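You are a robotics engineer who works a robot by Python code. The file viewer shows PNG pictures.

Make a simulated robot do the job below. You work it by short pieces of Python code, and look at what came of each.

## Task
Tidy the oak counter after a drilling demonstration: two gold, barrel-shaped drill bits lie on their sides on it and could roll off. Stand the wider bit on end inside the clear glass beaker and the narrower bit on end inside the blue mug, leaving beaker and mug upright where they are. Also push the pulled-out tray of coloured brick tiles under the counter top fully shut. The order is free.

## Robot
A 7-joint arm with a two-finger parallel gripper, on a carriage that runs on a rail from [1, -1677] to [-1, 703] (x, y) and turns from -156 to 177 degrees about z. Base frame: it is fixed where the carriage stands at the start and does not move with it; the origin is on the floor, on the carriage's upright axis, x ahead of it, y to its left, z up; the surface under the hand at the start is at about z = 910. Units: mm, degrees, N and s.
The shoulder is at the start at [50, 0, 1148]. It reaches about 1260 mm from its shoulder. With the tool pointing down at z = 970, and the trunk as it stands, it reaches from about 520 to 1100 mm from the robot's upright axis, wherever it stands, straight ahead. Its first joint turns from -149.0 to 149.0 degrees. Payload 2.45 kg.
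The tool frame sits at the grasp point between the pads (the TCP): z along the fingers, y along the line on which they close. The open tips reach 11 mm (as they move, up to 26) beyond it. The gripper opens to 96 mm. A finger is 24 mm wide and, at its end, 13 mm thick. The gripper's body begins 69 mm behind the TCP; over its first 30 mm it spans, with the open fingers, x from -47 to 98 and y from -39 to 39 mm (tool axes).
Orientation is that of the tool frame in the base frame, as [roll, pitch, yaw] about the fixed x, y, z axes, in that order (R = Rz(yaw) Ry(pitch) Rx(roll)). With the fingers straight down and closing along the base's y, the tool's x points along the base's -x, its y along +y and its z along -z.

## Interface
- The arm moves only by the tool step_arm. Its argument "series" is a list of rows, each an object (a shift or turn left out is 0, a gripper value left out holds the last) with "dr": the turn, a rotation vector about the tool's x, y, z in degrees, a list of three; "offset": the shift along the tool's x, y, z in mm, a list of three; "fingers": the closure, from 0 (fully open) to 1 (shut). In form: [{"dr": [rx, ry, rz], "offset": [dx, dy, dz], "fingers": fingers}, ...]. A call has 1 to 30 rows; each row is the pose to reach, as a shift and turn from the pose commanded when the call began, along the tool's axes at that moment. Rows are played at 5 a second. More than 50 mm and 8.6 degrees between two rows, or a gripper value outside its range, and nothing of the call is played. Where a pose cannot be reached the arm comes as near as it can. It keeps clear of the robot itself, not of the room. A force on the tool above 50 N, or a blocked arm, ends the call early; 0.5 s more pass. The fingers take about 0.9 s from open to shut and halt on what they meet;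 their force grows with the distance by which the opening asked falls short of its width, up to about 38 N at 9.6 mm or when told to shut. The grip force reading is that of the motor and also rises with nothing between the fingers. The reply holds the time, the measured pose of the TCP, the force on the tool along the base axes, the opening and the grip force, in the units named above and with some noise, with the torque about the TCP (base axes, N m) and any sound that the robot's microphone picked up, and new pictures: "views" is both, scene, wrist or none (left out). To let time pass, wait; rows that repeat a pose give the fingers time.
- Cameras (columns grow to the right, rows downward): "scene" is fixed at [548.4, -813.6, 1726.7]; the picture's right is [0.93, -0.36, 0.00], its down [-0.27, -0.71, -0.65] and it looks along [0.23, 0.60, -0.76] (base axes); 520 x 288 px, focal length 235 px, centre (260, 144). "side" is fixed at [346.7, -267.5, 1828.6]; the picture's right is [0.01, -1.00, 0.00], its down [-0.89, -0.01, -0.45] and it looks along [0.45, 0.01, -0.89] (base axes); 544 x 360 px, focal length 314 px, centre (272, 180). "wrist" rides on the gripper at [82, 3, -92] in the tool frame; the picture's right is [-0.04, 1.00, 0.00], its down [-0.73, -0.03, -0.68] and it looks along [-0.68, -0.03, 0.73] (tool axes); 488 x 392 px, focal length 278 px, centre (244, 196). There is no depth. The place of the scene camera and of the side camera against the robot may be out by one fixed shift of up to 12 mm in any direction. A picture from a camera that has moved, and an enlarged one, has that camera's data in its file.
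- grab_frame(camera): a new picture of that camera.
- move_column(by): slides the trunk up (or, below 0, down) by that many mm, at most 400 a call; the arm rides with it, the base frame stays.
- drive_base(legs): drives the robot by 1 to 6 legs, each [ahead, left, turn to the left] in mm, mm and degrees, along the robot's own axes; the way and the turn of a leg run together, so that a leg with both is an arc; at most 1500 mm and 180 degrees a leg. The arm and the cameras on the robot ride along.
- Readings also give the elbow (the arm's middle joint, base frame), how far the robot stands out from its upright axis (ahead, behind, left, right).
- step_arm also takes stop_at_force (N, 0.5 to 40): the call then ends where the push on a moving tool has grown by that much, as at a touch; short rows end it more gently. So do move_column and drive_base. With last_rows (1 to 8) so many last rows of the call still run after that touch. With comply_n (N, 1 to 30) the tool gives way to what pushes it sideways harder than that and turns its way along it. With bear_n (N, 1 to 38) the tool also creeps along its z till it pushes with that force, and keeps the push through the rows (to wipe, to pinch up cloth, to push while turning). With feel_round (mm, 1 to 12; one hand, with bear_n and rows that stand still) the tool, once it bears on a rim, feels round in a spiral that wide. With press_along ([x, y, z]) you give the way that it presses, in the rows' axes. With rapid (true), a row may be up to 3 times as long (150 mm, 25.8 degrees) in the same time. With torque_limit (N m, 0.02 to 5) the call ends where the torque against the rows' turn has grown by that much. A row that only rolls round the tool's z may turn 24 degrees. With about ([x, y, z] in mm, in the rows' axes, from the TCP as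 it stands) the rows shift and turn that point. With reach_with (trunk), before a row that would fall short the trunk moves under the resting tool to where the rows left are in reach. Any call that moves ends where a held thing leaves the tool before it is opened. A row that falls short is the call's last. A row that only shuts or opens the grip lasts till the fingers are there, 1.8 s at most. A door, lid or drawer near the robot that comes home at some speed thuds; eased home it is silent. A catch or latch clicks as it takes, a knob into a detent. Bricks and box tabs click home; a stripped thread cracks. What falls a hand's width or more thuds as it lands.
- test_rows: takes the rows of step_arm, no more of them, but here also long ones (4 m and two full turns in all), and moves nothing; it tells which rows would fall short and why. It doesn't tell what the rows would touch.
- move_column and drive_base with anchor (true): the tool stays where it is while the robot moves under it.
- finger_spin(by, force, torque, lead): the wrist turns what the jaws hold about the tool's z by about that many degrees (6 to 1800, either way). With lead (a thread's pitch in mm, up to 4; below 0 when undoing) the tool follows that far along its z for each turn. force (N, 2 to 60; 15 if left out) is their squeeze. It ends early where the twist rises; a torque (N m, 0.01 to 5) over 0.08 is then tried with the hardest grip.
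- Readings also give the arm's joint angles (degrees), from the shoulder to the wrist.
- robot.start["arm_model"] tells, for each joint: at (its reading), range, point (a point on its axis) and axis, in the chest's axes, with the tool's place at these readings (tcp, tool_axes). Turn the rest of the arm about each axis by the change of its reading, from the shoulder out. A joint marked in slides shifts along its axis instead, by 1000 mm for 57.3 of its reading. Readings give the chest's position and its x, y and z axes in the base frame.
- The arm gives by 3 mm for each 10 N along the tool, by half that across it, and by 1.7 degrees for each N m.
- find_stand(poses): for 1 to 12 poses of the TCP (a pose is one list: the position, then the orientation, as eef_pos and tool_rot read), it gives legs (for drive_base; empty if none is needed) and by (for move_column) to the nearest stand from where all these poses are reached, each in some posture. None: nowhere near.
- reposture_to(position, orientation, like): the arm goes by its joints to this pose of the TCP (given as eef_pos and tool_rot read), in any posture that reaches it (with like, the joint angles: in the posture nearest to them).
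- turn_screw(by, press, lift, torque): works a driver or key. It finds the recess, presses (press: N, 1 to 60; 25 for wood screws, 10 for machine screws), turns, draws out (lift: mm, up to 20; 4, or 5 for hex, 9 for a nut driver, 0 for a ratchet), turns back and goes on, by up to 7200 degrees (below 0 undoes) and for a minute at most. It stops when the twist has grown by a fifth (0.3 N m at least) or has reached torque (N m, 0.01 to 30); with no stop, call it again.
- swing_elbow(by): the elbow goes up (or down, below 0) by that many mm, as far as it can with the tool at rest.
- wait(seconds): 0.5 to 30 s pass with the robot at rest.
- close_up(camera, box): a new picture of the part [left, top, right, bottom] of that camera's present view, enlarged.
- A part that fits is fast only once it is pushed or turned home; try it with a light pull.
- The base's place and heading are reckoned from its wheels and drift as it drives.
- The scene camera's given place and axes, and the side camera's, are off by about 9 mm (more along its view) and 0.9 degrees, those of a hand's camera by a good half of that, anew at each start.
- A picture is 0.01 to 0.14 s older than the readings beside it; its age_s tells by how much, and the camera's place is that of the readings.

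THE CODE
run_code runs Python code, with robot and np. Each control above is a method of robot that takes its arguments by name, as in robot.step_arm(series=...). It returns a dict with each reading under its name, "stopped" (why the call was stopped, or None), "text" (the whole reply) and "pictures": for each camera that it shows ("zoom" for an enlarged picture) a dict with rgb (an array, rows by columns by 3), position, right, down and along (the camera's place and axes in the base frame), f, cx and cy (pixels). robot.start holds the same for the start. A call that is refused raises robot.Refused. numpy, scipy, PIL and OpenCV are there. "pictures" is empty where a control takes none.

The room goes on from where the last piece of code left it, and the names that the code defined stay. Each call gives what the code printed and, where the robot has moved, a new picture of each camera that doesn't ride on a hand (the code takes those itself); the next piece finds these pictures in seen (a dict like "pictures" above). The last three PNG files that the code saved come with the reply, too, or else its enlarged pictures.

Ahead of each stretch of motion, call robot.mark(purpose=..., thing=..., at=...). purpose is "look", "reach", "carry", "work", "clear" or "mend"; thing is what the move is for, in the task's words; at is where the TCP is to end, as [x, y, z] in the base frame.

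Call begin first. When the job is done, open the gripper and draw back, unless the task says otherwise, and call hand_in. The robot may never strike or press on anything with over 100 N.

Request:
begin()

```text
The code runs in /workdir/runs/start0.
time: 0.0
eef_pos: [849.8, -336.7, 1240.9]
tool_rot: [179.9, -0.1, 180.0]
wrist_force: [-0.4, -0.3, 0.7]
ft_torque: [-0.02, -0.02, -0.04]
gripper_width: 95.9
grip_force: 0.1
joint angles: [22.9, 109.7, 13.2, 13.2, 0.0, -109.7, -22.9]
elbow: [759.5, -300.8, 1426.1]
trunk travel left (down, up): [-653.0, 57.0]
robot x, y, heading: [0.3, -0.4, 0.1]
stands out: [898.0, 218.0, 913.0, 1887.0]
chest position: [-1.0, -0.3, 1147.6]
chest axes: [[1.0, 0.0, 0.0], [0.0, 1.0, 0.0], [0.0, 0.0, 1.0]]
at 0 s; pictures: scene, side
```

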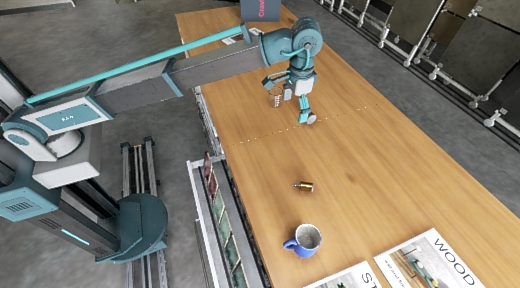

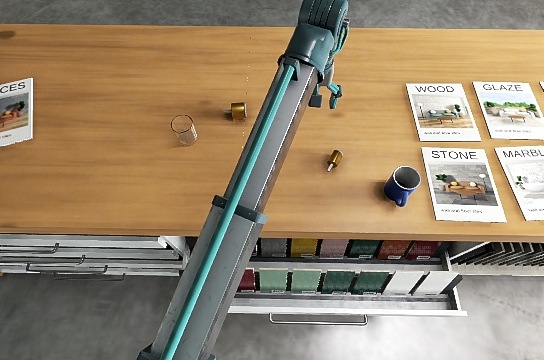

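```python
from PIL import Image
import json
s=robot.start
print({k:v for k,v in s.items() if k not in('pictures','text')})
for k,v in s['pictures'].items(): print(k,{a:b for a,b in v.items() if a!='rgb'})
def save(p,name,scale=1):
    im=Image.fromarray(np.asarray(p['rgb']).astype(np.uint8))
    if scale!=1: im=im.resize((int(im.width*scale),int(im.height*scale)),Image.LANCZOS)
    im.save(name)
Z={}
def cu(cam,box,name,scale=1):
    r=robot.close_up(camera=cam,box=box); p=r['pictures']['zoom']; Z[name]=p; save(p,name+'.png',scale)
    print(name,p['rgb'].shape,{a:b for a,b in p.items() if a!='rgb'}); return p
cu('side',[160,85,260,160],'a')
cu('side',[310,135,430,215],'b')
cu('side',[200,220,500,340],'c')
```

```text
{'stopped': None, 'time': 0.0, 'eef_pos': [849.8, -336.7, 1240.9], 'tool_rot': [179.9, -0.1, 180.0], 'wrist_force': [-0.4, -0.3, 0.7], 'ft_torque': [-0.02, -0.02, -0.04], 'gripper_width': 95.9, 'grip_force': 0.1, 'joint angles': [22.9, 109.7, 13.2, 13.2, 0.0, -109.7, -22.9], 'elbow': [759.5, -300.8, 1426.1], 'trunk travel left (down, up)': [-653.0, 57.0], 'robot x, y, heading': [0.3, -0.4, 0.1], 'stands out': [898.0, 218.0, 913.0, 1887.0], 'chest position': [-1.0, -0.3, 1147.6], 'chest axes': [[1.0, 0.0, 0.0], [0.0, 1.0, 0.0], [0.0, 0.0, 1.0]], 'arm_model': {'at': [22.87, 109.73, 13.22, 13.22, 0.0, -109.72, -22.87], 'range': [[-147.0, 147.0], [38.0, 138.0], [0.0, 17.0], [0.0, 17.0], [-164.0, 164.0], [-115.0, 115.0], [-172.0, 172.0]], 'point': [[50.0, 0.0, -130.0], [50.0, 0.0, 0.0], [545.0, -208.8, 192.7], [762.4, -300.5, 277.3], [762.4, -300.5, 277.3], [849.1, -337.1, 311.0], [849.1, -337.1, 246.0]], 'axis': [[0.0, 0.0, -1.0], [-0.3887, -0.9214, 0.0], [0.8673, -0.3659, 0.3376], [0.8673, -0.3659, 0.3376], [0.8673, -0.3659, 0.3376], [-0.3887, -0.9214, 0.0],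 [0.0002, -0.0001, -1.0]], 'slides': [False, False, True, True, False, False, False], 'tcp': [849.2, -337.1, 94.4], 'tool_axes': [[-1.0, 0.0, -0.0002], [0.0, 1.0, -0.0001], [0.0002, -0.0001, -1.0]]}}
scene {'position': array([ 548.4, -813.6, 1726.7]), 'right': array([ 0.9341, -0.357 ,  0.    ]), 'down': array([-0.2722, -0.7121, -0.6472]), 'along': array([ 0.2311,  0.6045, -0.7623]), 'f': 234.7, 'cx': 260.0, 'cy': 144.0, 'age_s': 0.101}
wrist {'position': array([ 767.1, -333.3, 1335.2]), 'right': array([4.000e-02, 9.992e-01, 3.000e-04]), 'down': array([ 0.7327, -0.0295,  0.6799]), 'along': array([ 0.6794, -0.027 , -0.7332]), 'f': 277.8, 'cx': 244.0, 'cy': 196.0, 'age_s': 0.104}
side {'position': array([ 346.7, -267.5, 1828.6]), 'right': array([ 0.0149, -0.9999,  0.    ]), 'down': array([-0.8929, -0.0133, -0.4502]), 'along': array([ 0.4501,  0.0067, -0.893 ]), 'f': 314.4, 'cx': 272.0, 'cy': 180.0, 'age_s': 0.102}
a (360, 544, 3) {'position': array([ 346.7, -267.5, 1828.6]), 'right': array([ 0.0149, -0.9999,  0.    ]), 'down': array([-0.8929, -0.0133, -0.4502]), 'along': array([ 0.4501,  0.0067, -0.893 ]), 'f': 1509.2, 'cx': 569.6, 'cy': 456.0, 'age_s': 0.102}
b (360, 544, 3) {'position': array([ 346.7, -267.5, 1828.6]), 'right': array([ 0.0149, -0.9999,  0.    ]), 'down': array([-0.8929, -0.0133, -0.4502]), 'along': array([ 0.4501,  0.0067, -0.893 ]), 'f': 1414.9, 'cx': -169.0, 'cy': 202.5, 'age_s': 0.102}
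c (360, 544, 3) {'position': array([ 346.7, -267.5, 1828.6]), 'right': array([ 0.0149, -0.9999,  0.    ]), 'down': array([-0.8929, -0.0133, -0.4502]), 'along': array([ 0.4501,  0.0067, -0.893 ]), 'f': 570.2, 'cx': 130.6, 'cy': 33.6, 'age_s': 0.102}
at 0 s; pictures: a.png, b.png, c.png
```

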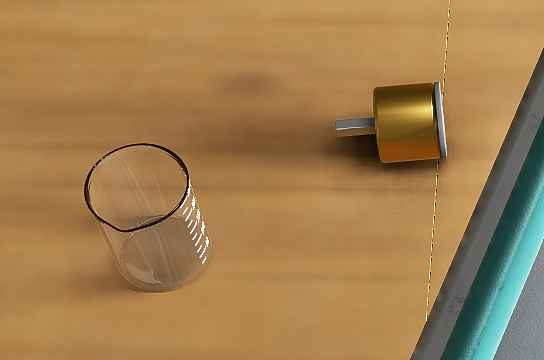

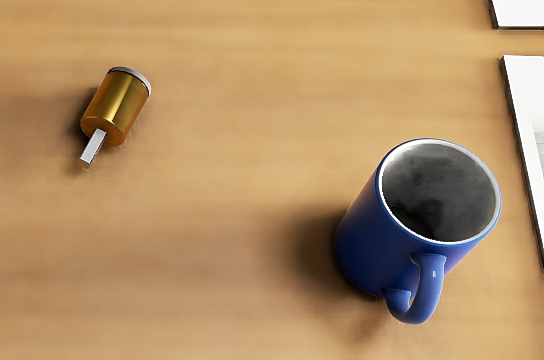

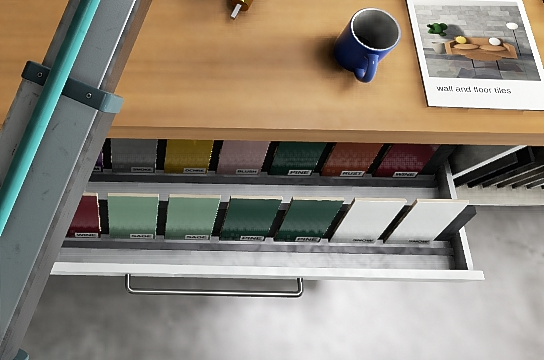

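```python
cu('scene',[255,75,325,125],'d')
cu('scene',[275,170,345,265],'e')
p=robot.grab_frame(camera='wrist')['pictures']['wrist']; Z['w0']=p; save(p,'w0.png',2)
```

```text
d (288, 520, 3) {'position': array([ 548.4, -813.6, 1726.7]), 'right': array([ 0.9341, -0.357 ,  0.    ]), 'down': array([-0.2722, -0.7121, -0.6472]), 'along': array([ 0.2311,  0.6045, -0.7623]), 'f': 1351.7, 'cx': 87.2, 'cy': 397.4, 'age_s': 0.101}
e (288, 520, 3) {'position': array([ 548.4, -813.6, 1726.7]), 'right': array([ 0.9341, -0.357 ,  0.    ]), 'down': array([-0.2722, -0.7121, -0.6472]), 'along': array([ 0.2311,  0.6045, -0.7623]), 'f': 711.4, 'cx': 108.4, 'cy': -78.8, 'age_s': 0.101}
at 0 s; pictures: d.png, e.png, w0.png
```

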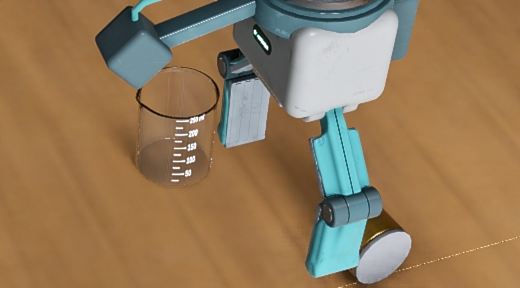

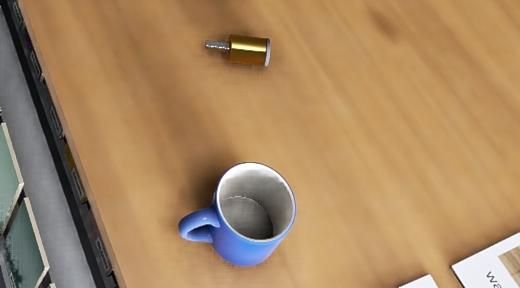

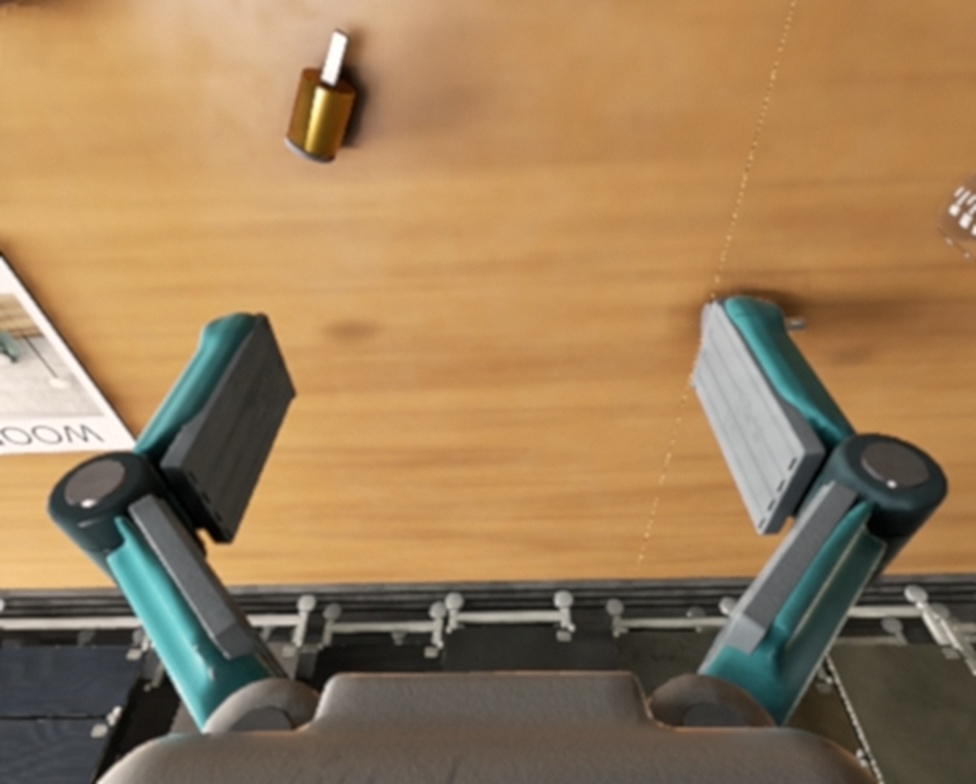

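```python
cu('scene',[150,130,330,288],'f',2)
p=robot.grab_frame(camera='scene')['pictures']['scene']; Z['s0']=p; save(p,'s0.png',2.5)
p=robot.grab_frame(camera='side')['pictures']['side']; Z['sd0']=p; save(p,'sd0.png',2.5)
```

```text
f (288, 520, 3) {'position': array([ 548.4, -813.6, 1726.7]), 'right': array([ 0.9341, -0.357 ,  0.    ]), 'down': array([-0.2722, -0.7121, -0.6472]), 'along': array([ 0.2311,  0.6045, -0.7623]), 'f': 427.8, 'cx': 296.5, 'cy': 25.5, 'age_s': 0.101}
at 0 s; pictures: f.png, s0.png, sd0.png
```

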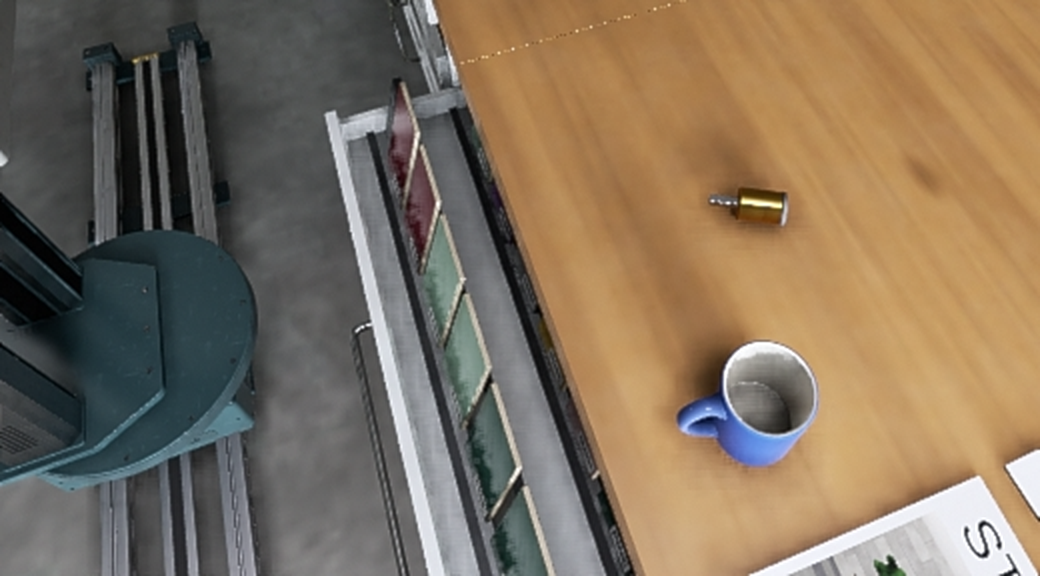

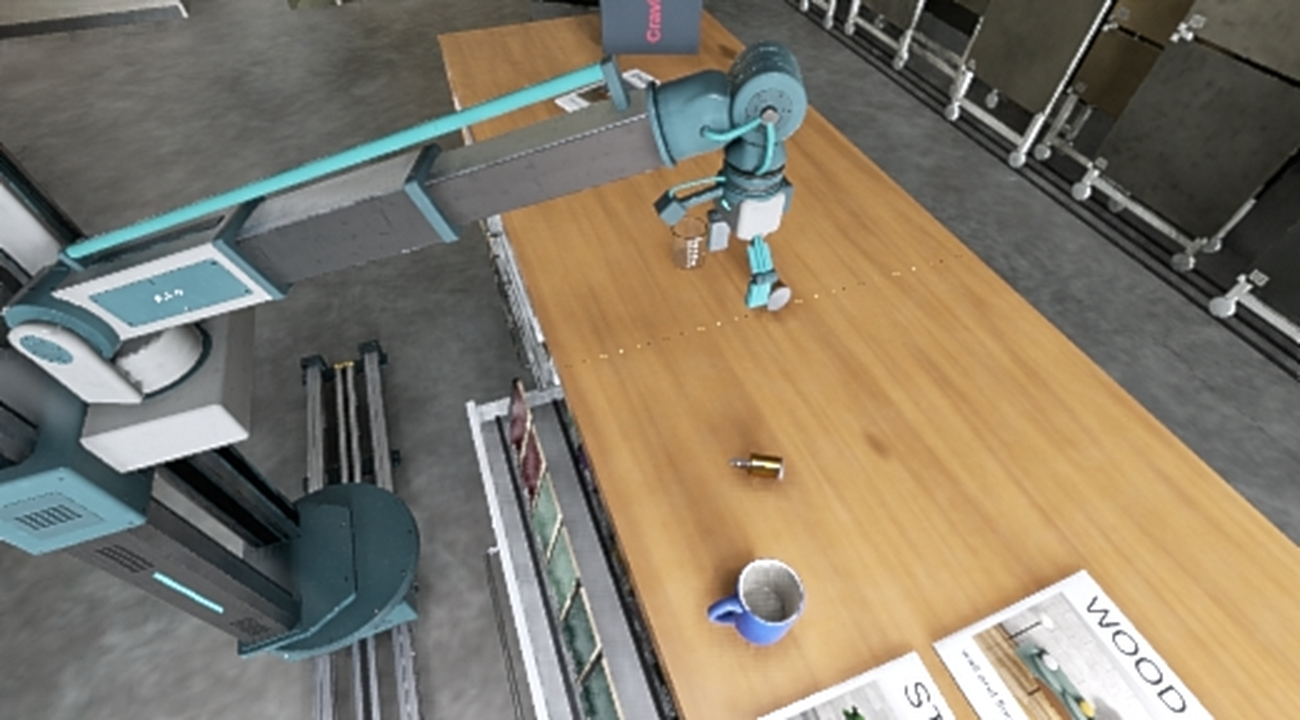

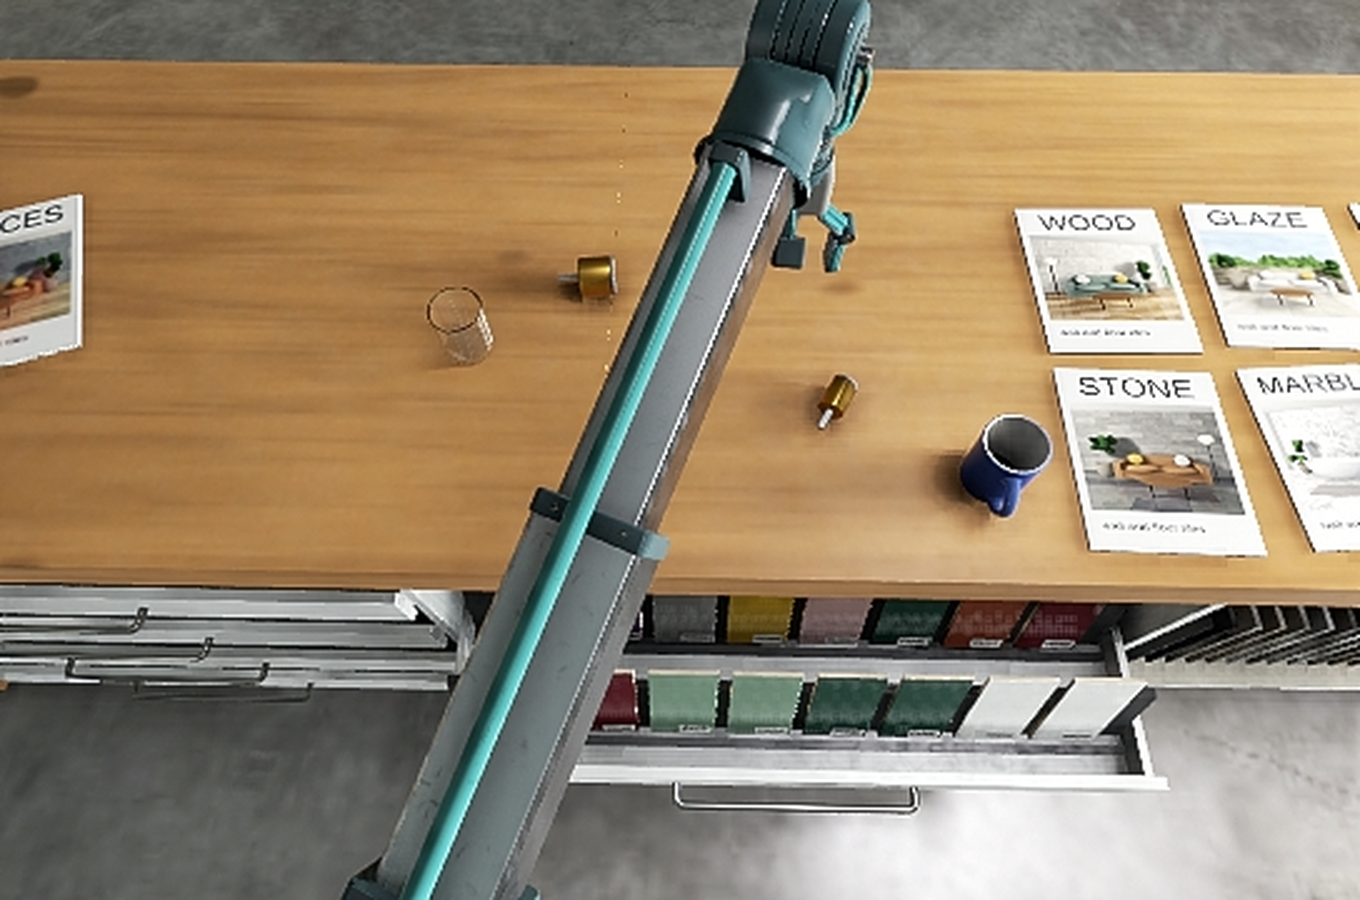

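```python
cu('side',[215,92,269,128],'wb_side',2)
cu('side',[308,142,362,178],'nb_side',2)
cu('scene',[282,174,326,198],'nb_scene',2)
```

```text
wb_side (360, 544, 3) {'position': array([ 346.7, -267.5, 1828.6]), 'right': array([ 0.0149, -0.9999,  0.    ]), 'down': array([-0.8929, -0.0133, -0.4502]), 'along': array([ 0.4501,  0.0067, -0.893 ]), 'f': 3144.2, 'cx': 572.0, 'cy': 880.0, 'age_s': 0.102}
nb_side (360, 544, 3) {'position': array([ 346.7, -267.5, 1828.6]), 'right': array([ 0.0149, -0.9999,  0.    ]), 'down': array([-0.8929, -0.0133, -0.4502]), 'along': array([ 0.4501,  0.0067, -0.893 ]), 'f': 3144.2, 'cx': -358.0, 'cy': 380.0, 'age_s': 0.102}
nb_scene (288, 520, 3) {'position': array([ 548.4, -813.6, 1726.7]), 'right': array([ 0.9341, -0.357 ,  0.    ]), 'down': array([-0.2722, -0.7121, -0.6472]), 'along': array([ 0.2311,  0.6045, -0.7623]), 'f': 2773.4, 'cx': -260.0, 'cy': -352.4, 'age_s': 0.101}
at 0 s; pictures: wb_side.png, nb_side.png, nb_scene.png
```

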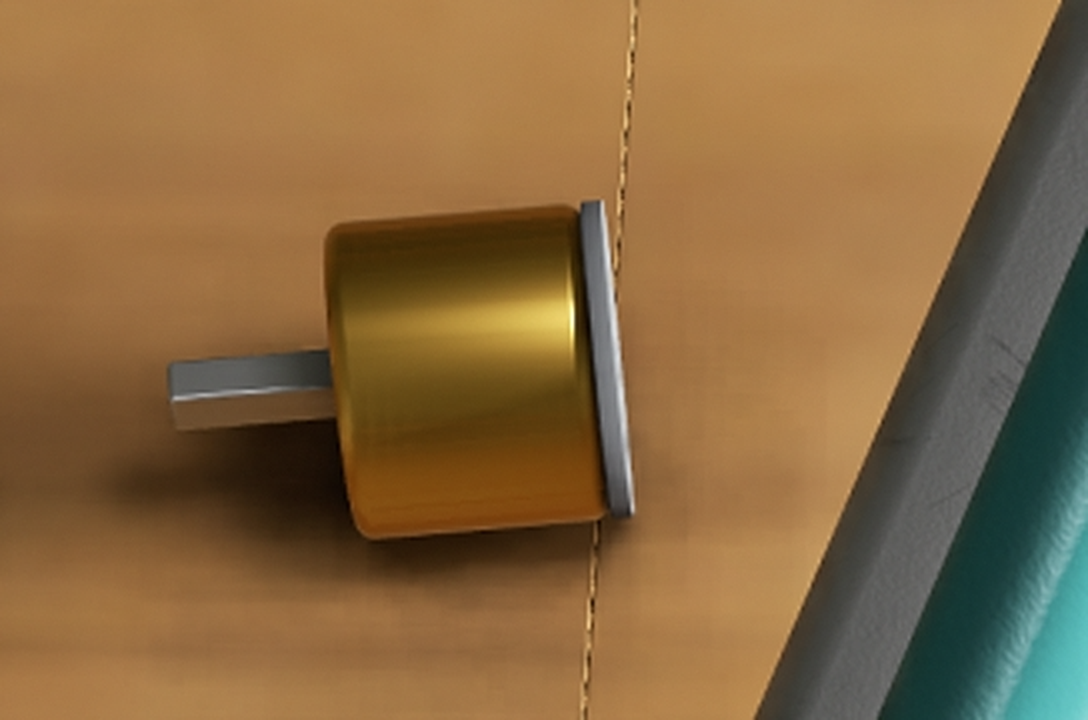

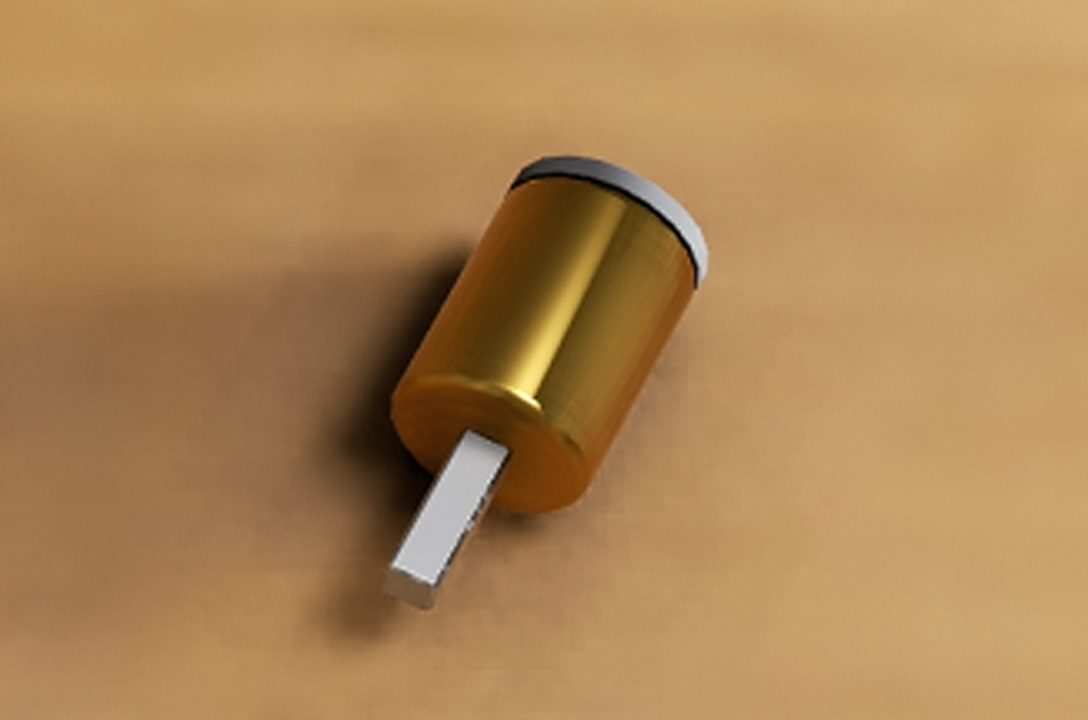

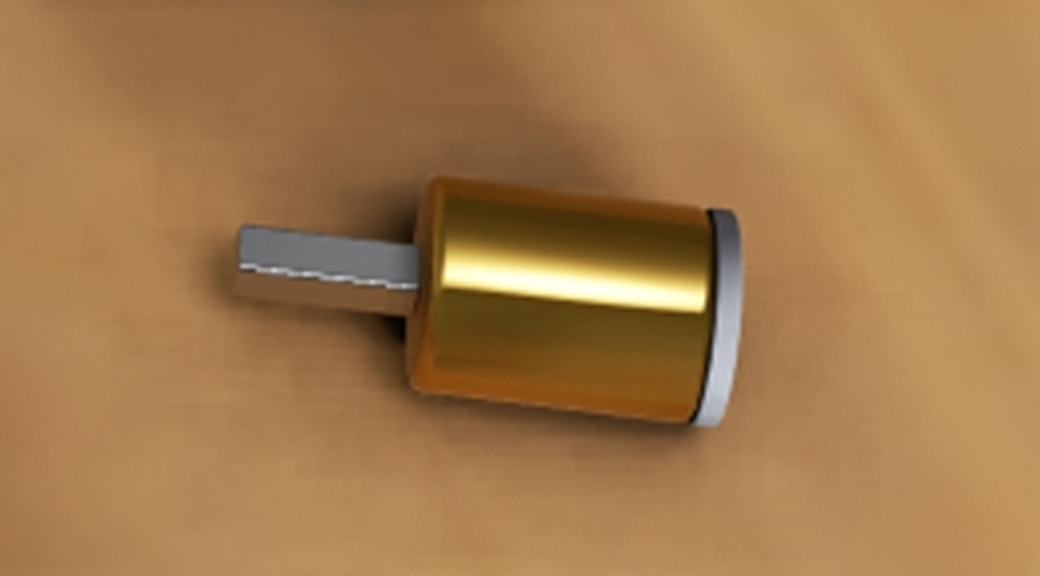

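```python
cu('side',[155,110,215,150],'bk_side',2)
cu('scene',[255,84,305,112],'bk_scene',2)
cu('wrist',[110,5,210,85],'nb_w0',2)
```

```text
bk_side (360, 544, 3) {'position': array([ 346.7, -267.5, 1828.6]), 'right': array([ 0.0149, -0.9999,  0.    ]), 'down': array([-0.8929, -0.0133, -0.4502]), 'along': array([ 0.4501,  0.0067, -0.893 ]), 'f': 2829.8, 'cx': 1055.0, 'cy': 630.0, 'age_s': 0.102}
bk_scene (288, 520, 3) {'position': array([ 548.4, -813.6, 1726.7]), 'right': array([ 0.9341, -0.357 ,  0.    ]), 'down': array([-0.2722, -0.7121, -0.6472]), 'along': array([ 0.2311,  0.6045, -0.7623]), 'f': 2413.8, 'cx': 54.3, 'cy': 617.1, 'age_s': 0.101}
nb_w0 (392, 488, 3) {'position': array([ 767.1, -333.3, 1335.2]), 'right': array([4.000e-02, 9.992e-01, 3.000e-04]), 'down': array([ 0.7327, -0.0295,  0.6799]), 'along': array([ 0.6794, -0.027 , -0.7332]), 'f': 1355.9, 'cx': 653.9, 'cy': 932.9, 'age_s': 0.104}
at 0 s; pictures: bk_side.png, bk_scene.png, nb_w0.png
```

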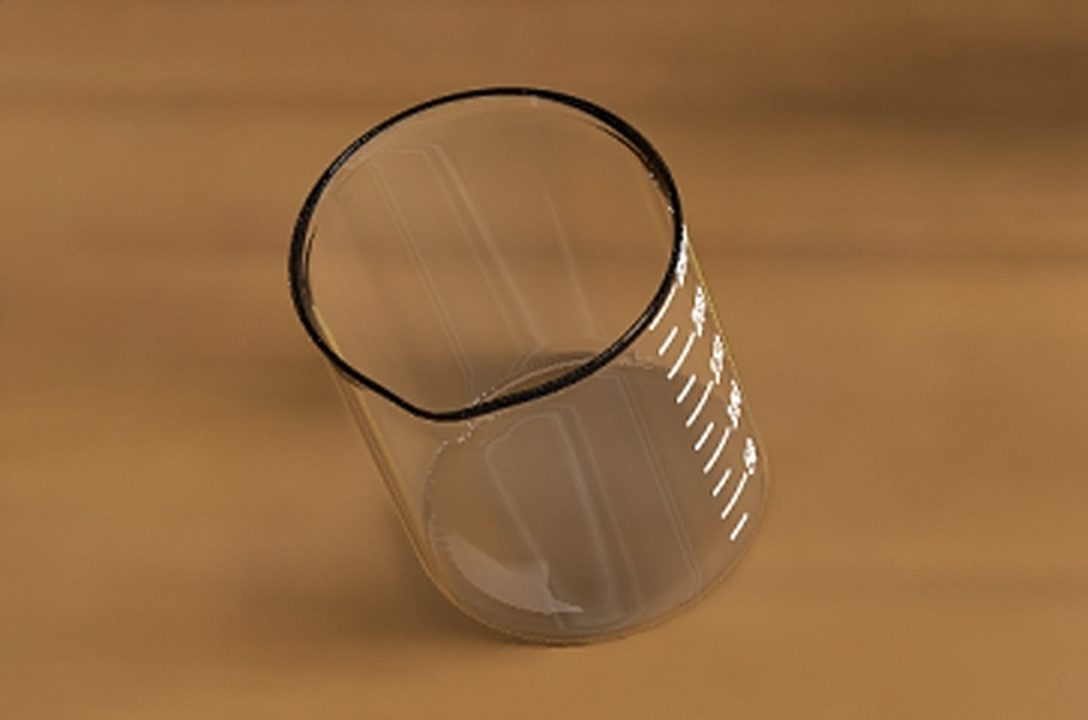

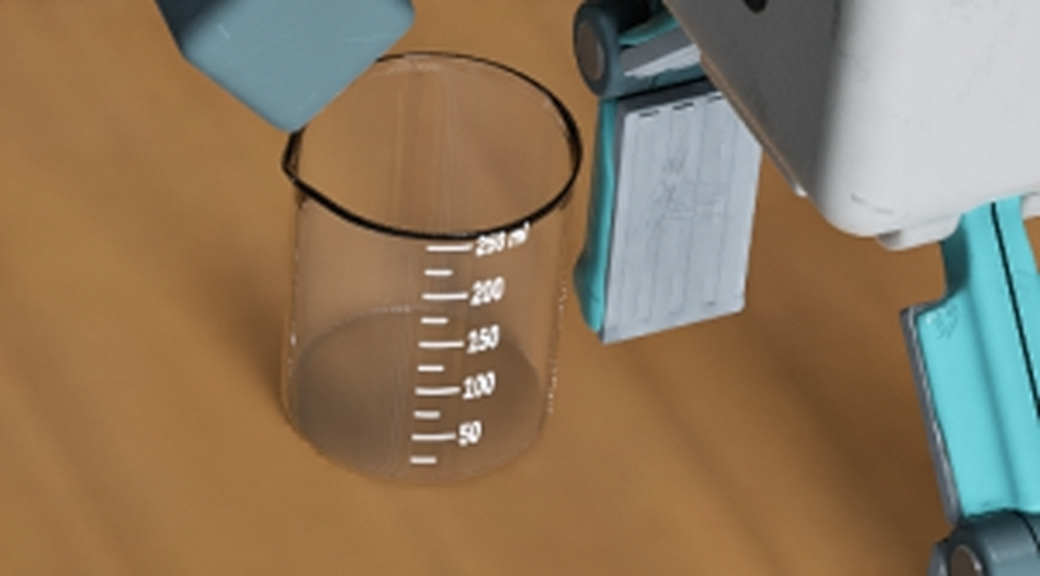

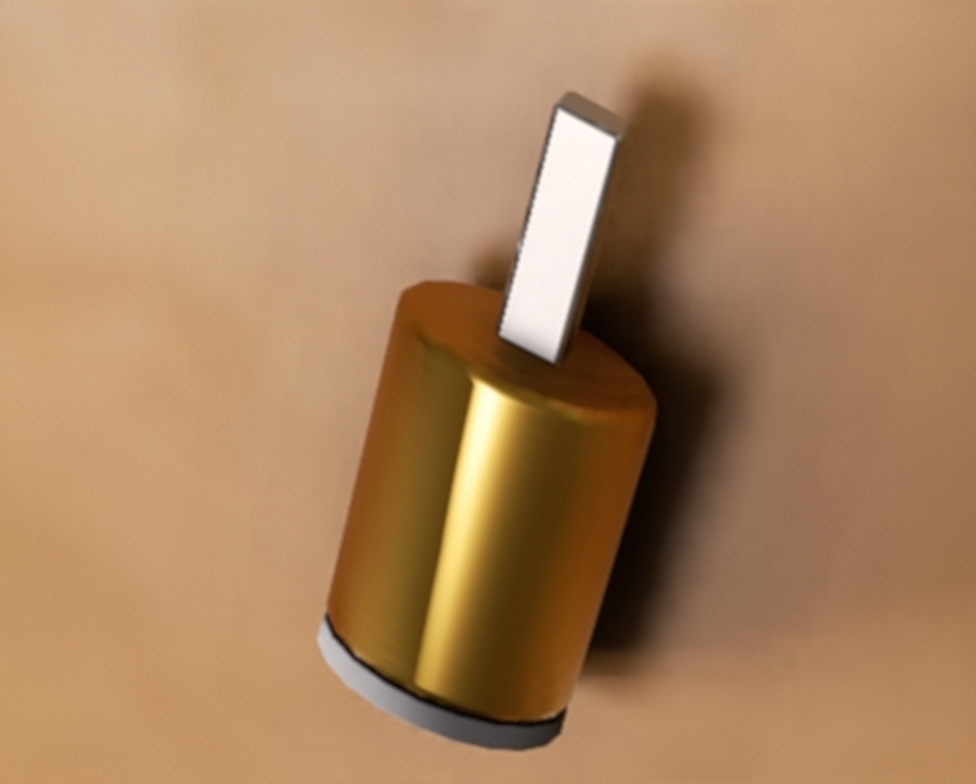

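```python
cu('side',[365,160,440,210],'mug_side',2)
cu('scene',[266,220,338,260],'mug_scene',2)
cu('scene',[288,106,332,130],'wb_scene',2)
```

```text
mug_side (360, 544, 3) {'position': array([ 346.7, -267.5, 1828.6]), 'right': array([ 0.0149, -0.9999,  0.    ]), 'down': array([-0.8929, -0.0133, -0.4502]), 'along': array([ 0.4501,  0.0067, -0.893 ]), 'f': 2263.8, 'cx': -667.6, 'cy': 144.0, 'age_s': 0.102}
mug_scene (288, 520, 3) {'position': array([ 548.4, -813.6, 1726.7]), 'right': array([ 0.9341, -0.357 ,  0.    ]), 'down': array([-0.2722, -0.7121, -0.6472]), 'along': array([ 0.2311,  0.6045, -0.7623]), 'f': 1689.7, 'cx': -42.4, 'cy': -547.2, 'age_s': 0.101}
wb_scene (288, 520, 3) {'position': array([ 548.4, -813.6, 1726.7]), 'right': array([ 0.9341, -0.357 ,  0.    ]), 'down': array([-0.2722, -0.7121, -0.6472]), 'along': array([ 0.2311,  0.6045, -0.7623]), 'f': 2773.4, 'cx': -330.9, 'cy': 451.3, 'age_s': 0.101}
at 0 s; pictures: mug_side.png, mug_scene.png, wb_scene.png
```

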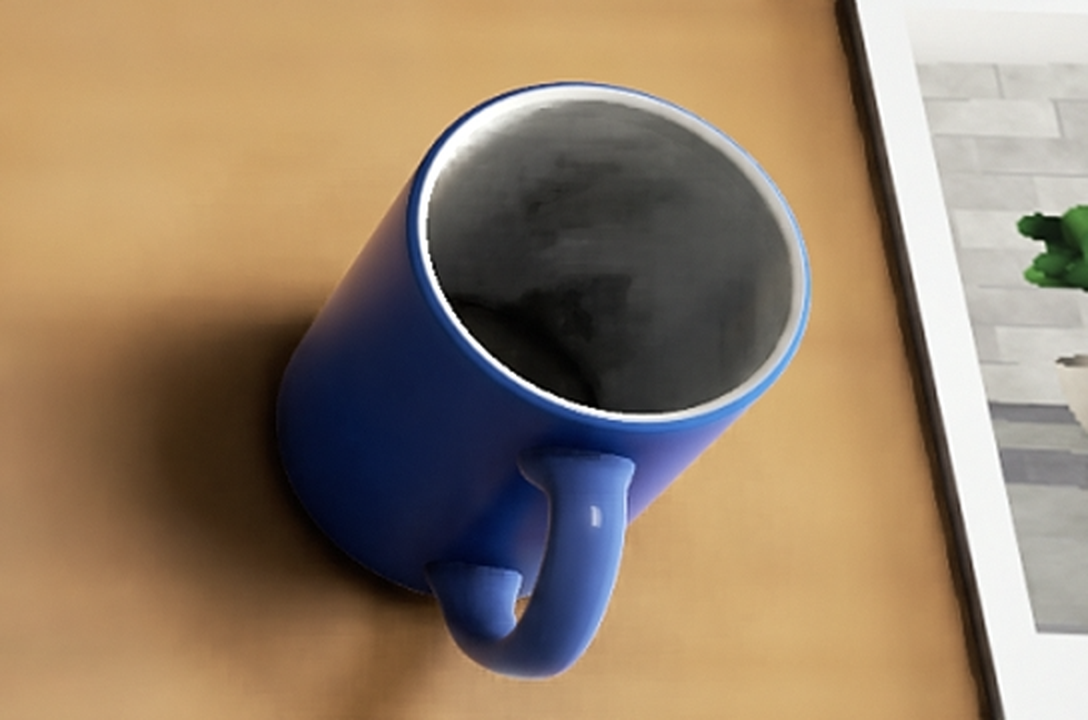

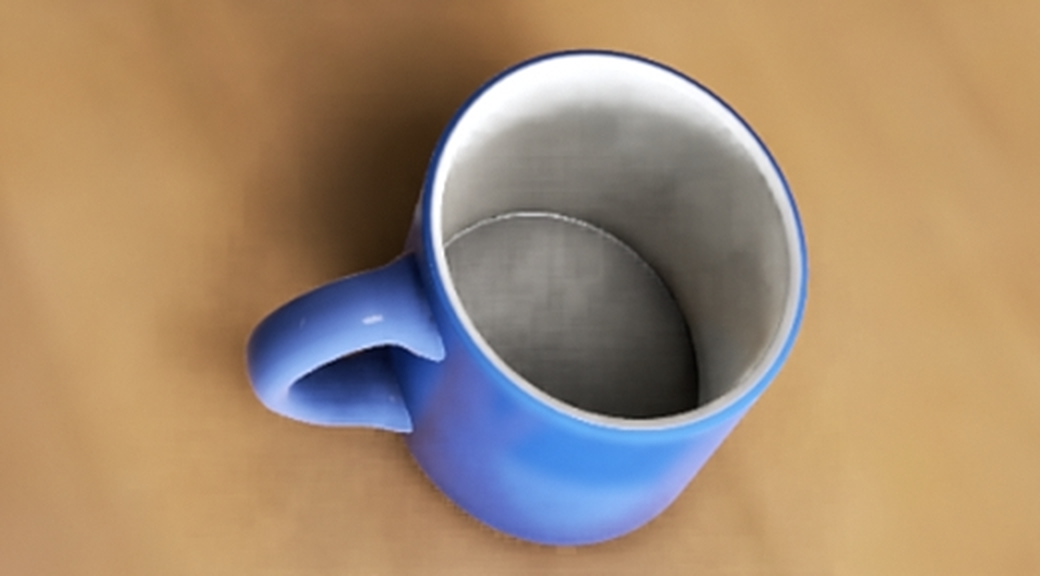

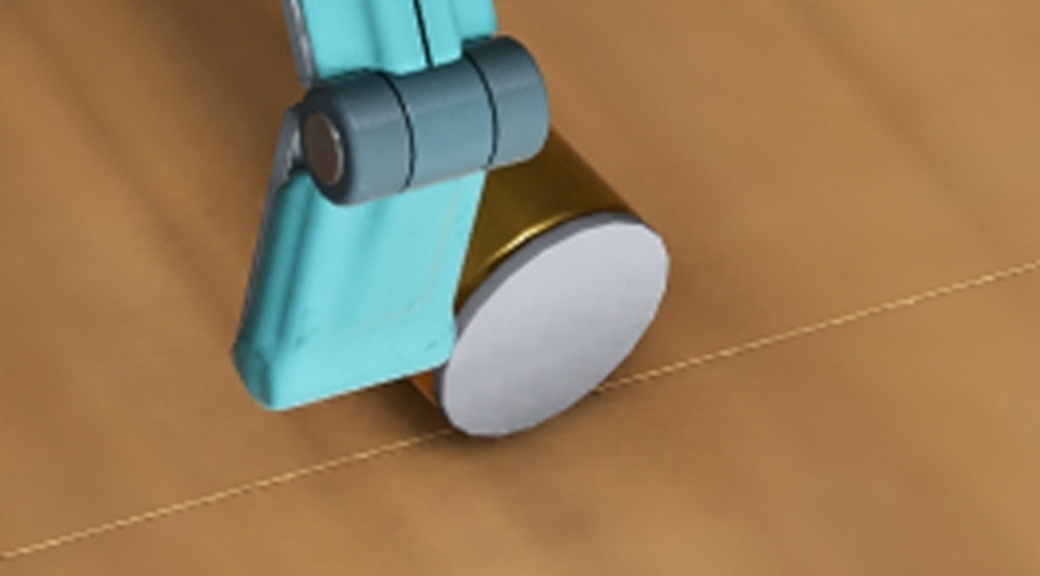

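```python
from scipy.optimize import least_squares
from scipy.spatial.transform import Rotation as Rot
np.set_printoptions(precision=2,suppress=True)
def ray(p,u,v,s=1):
    u=u/s;v=v/s
    d=np.array(p['along'])+np.array(p['right'])*(u-p['cx'])/p['f']+np.array(p['down'])*(v-p['cy'])/p['f']
    return np.array(p['position'],float),d/np.linalg.norm(d)
def onz(p,u,v,z,s=1):
    o,d=ray(p,u,v,s); return o+d*(z-o[2])/d[2]
def proj(p,X,s=1):
    X=np.asarray(X,float)-p['position']; w=X@p['along']
    return np.stack([(X@p['right'])/w*p['f']+p['cx'],(X@p['down'])/w*p['f']+p['cy']],-1)*s
def tri(rays):
    A=np.zeros((3,3));b=np.zeros(3)
    for o,d in rays:
        M=np.eye(3)-np.outer(d,d);A+=M;b+=M@o
    X=np.linalg.solve(A,b); return X,[round(float(np.linalg.norm(np.cross(X-o,d))),1) for o,d in rays]
print('nb shank tip',tri([ray(Z['nb_side'],410,589,2),ray(Z['nb_scene'],237,261,2),ray(Z['nb_w0'],593,113,2)]))
print('  side+scene',tri([ray(Z['nb_side'],410,589,2),ray(Z['nb_scene'],237,261,2)]))
for n,u,v in [('nb_side',410,589),('nb_scene',237,261),('nb_w0',593,113),('nb_side',486,447),('nb_scene',420,281),('nb_w0',533,340)]: print(n,onz(Z[n],u,v,927.5,2))
for n,u,v in [('wb_side',172,397),('wb_side',335,385),('wb_side',603,201),('wb_side',634,513),('wb_scene',555,328)]: print(n,onz(Z[n],u,v,936.5,2))
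def circ(P):
    P=np.array(P)[:,:2]; A=np.c_[2*P,np.ones(len(P))]; c=np.linalg.lstsq(A,(P**2).sum(1),rcond=None)[0]; return c[:2],round(np.sqrt(c[2]+c[0]**2+c[1]**2),1)
bk1=[(293,270),(320,185),(400,118),(510,90),(600,108),(660,165),(679,230),(650,315),(580,372),(310,328)]
bk2=[(430,53),(500,67),(560,105),(579,150),(555,202),(500,230),(440,236),(380,227)]
bb1=[(570,643),(480,620),(680,610),(750,540),(768,480)]
bb2=[(283,400),(320,455),(420,485),(510,460),(548,410)]
m1=[(408,220),(450,125),(570,82),(700,115),(785,195),(811,285),(770,385),(650,430),(520,395),(440,315)]
m2=[(422,210),(470,95),(590,49),(720,98),(790,190),(807,270),(760,385),(640,436),(520,395),(445,305)]
mb1=[(277,420),(300,500),(360,565),(425,592)]
mb2=[(412,445),(470,515),(560,546),(640,525),(680,490)]
for z in (990,1000,1010):
    print(z,'bk',circ([onz(Z['bk_side'],u,v,z,2) for u,v in bk1]),circ([onz(Z['bk_scene'],u,v,z,2) for u,v in bk2]))
    print(z,'mug',circ([onz(Z['mug_side'],u,v,z,2) for u,v in m1]),circ([onz(Z['mug_scene'],u,v,z,2) for u,v in m2]))
print('bk bottom',circ([onz(Z['bk_side'],u,v,912,2) for u,v in bb1]),circ([onz(Z['bk_scene'],u,v,912,2) for u,v in bb2]))
print('mug bottom',circ([onz(Z['mug_side'],u,v,912,2) for u,v in mb1]),circ([onz(Z['mug_scene'],u,v,912,2) for u,v in mb2]))
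```

```text
nb shank tip (array([ 827.73, -430.63,  945.35]), [9.7, 2.9, 8.3])
  side+scene (array([ 818.74, -436.61,  961.02]), [1.9, 1.9])
nb_side [ 834.77 -443.45  927.5 ]
nb_scene [ 832.63 -419.21  927.5 ]
nb_w0 [ 834.98 -427.62  927.5 ]
nb_side [ 861.52 -457.7   927.5 ]
nb_scene [ 859.06 -433.33  927.5 ]
nb_w0 [ 860.53 -441.41  927.5 ]
wb_side [1065.98  -83.41  936.5 ]
wb_side [1069.11 -112.28  936.5 ]
wb_side [1111.84 -157.88  936.5 ]
wb_side [1041.48 -167.13  936.5 ]
wb_scene [1076.   -131.72  936.5 ]
990 bk (array([972.48,  37.98]), np.float64(35.0)) (array([973.29,  72.92]), np.float64(36.5))
990 mug (array([ 783.88, -666.13]), np.float64(41.1)) (array([ 778.07, -632.01]), np.float64(40.7))
1000 bk (array([965.02,  34.33]), np.float64(34.6)) (array([967.52,  60.89]), np.float64(36.0))
1000 mug (array([ 778.67, -661.38]), np.float64(40.6)) (array([ 774.95, -634.48]), np.float64(40.1))
1010 bk (array([957.56,  30.69]), np.float64(34.2)) (array([961.75,  48.86]), np.float64(35.5))
1010 mug (array([ 773.46, -656.62]), np.float64(40.1)) (array([ 771.83, -636.94]), np.float64(39.5))
bk bottom (array([971.7 ,  37.91]), np.float64(34.5)) (array([971.64,  70.48]), np.float64(34.4))
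mug bottom (array([ 774.66, -656.99]), np.float64(36.2)) (array([ 772.55, -636.36]), np.float64(35.9))
at 0 s; pictures: none, as the robot has not moved
```

```python
cu('wrist',[50,145,200,285],'fL_w0',2)
cu('wrist',[310,135,460,275],'fR_w0',2)
cu('side',[295,65,365,112],'f_side',2)
```

```text
fL_w0 (392, 488, 3) {'position': array([ 767.1, -333.3, 1335.2]), 'right': array([0.04, 1.  , 0.  ]), 'down': array([ 0.73, -0.03,  0.68]), 'along': array([ 0.68, -0.03, -0.73]), 'f': 778.0, 'cx': 577.2, 'cy': 142.8, 'age_s': 0.104}
fR_w0 (392, 488, 3) {'position': array([ 767.1, -333.3, 1335.2]), 'right': array([0.04, 1.  , 0.  ]), 'down': array([ 0.73, -0.03,  0.68]), 'along': array([ 0.68, -0.03, -0.73]), 'f': 778.0, 'cx': -150.8, 'cy': 170.8, 'age_s': 0.104}
f_side (360, 544, 3) {'position': array([ 346.7, -267.5, 1828.6]), 'right': array([ 0.01, -1.  ,  0.  ]), 'down': array([-0.89, -0.01, -0.45]), 'along': array([ 0.45,  0.01, -0.89]), 'f': 2408.3, 'cx': -172.3, 'cy': 880.9, 'age_s': 0.102}
at 0 s; pictures: fL_w0.png, fR_w0.png, f_side.png
```

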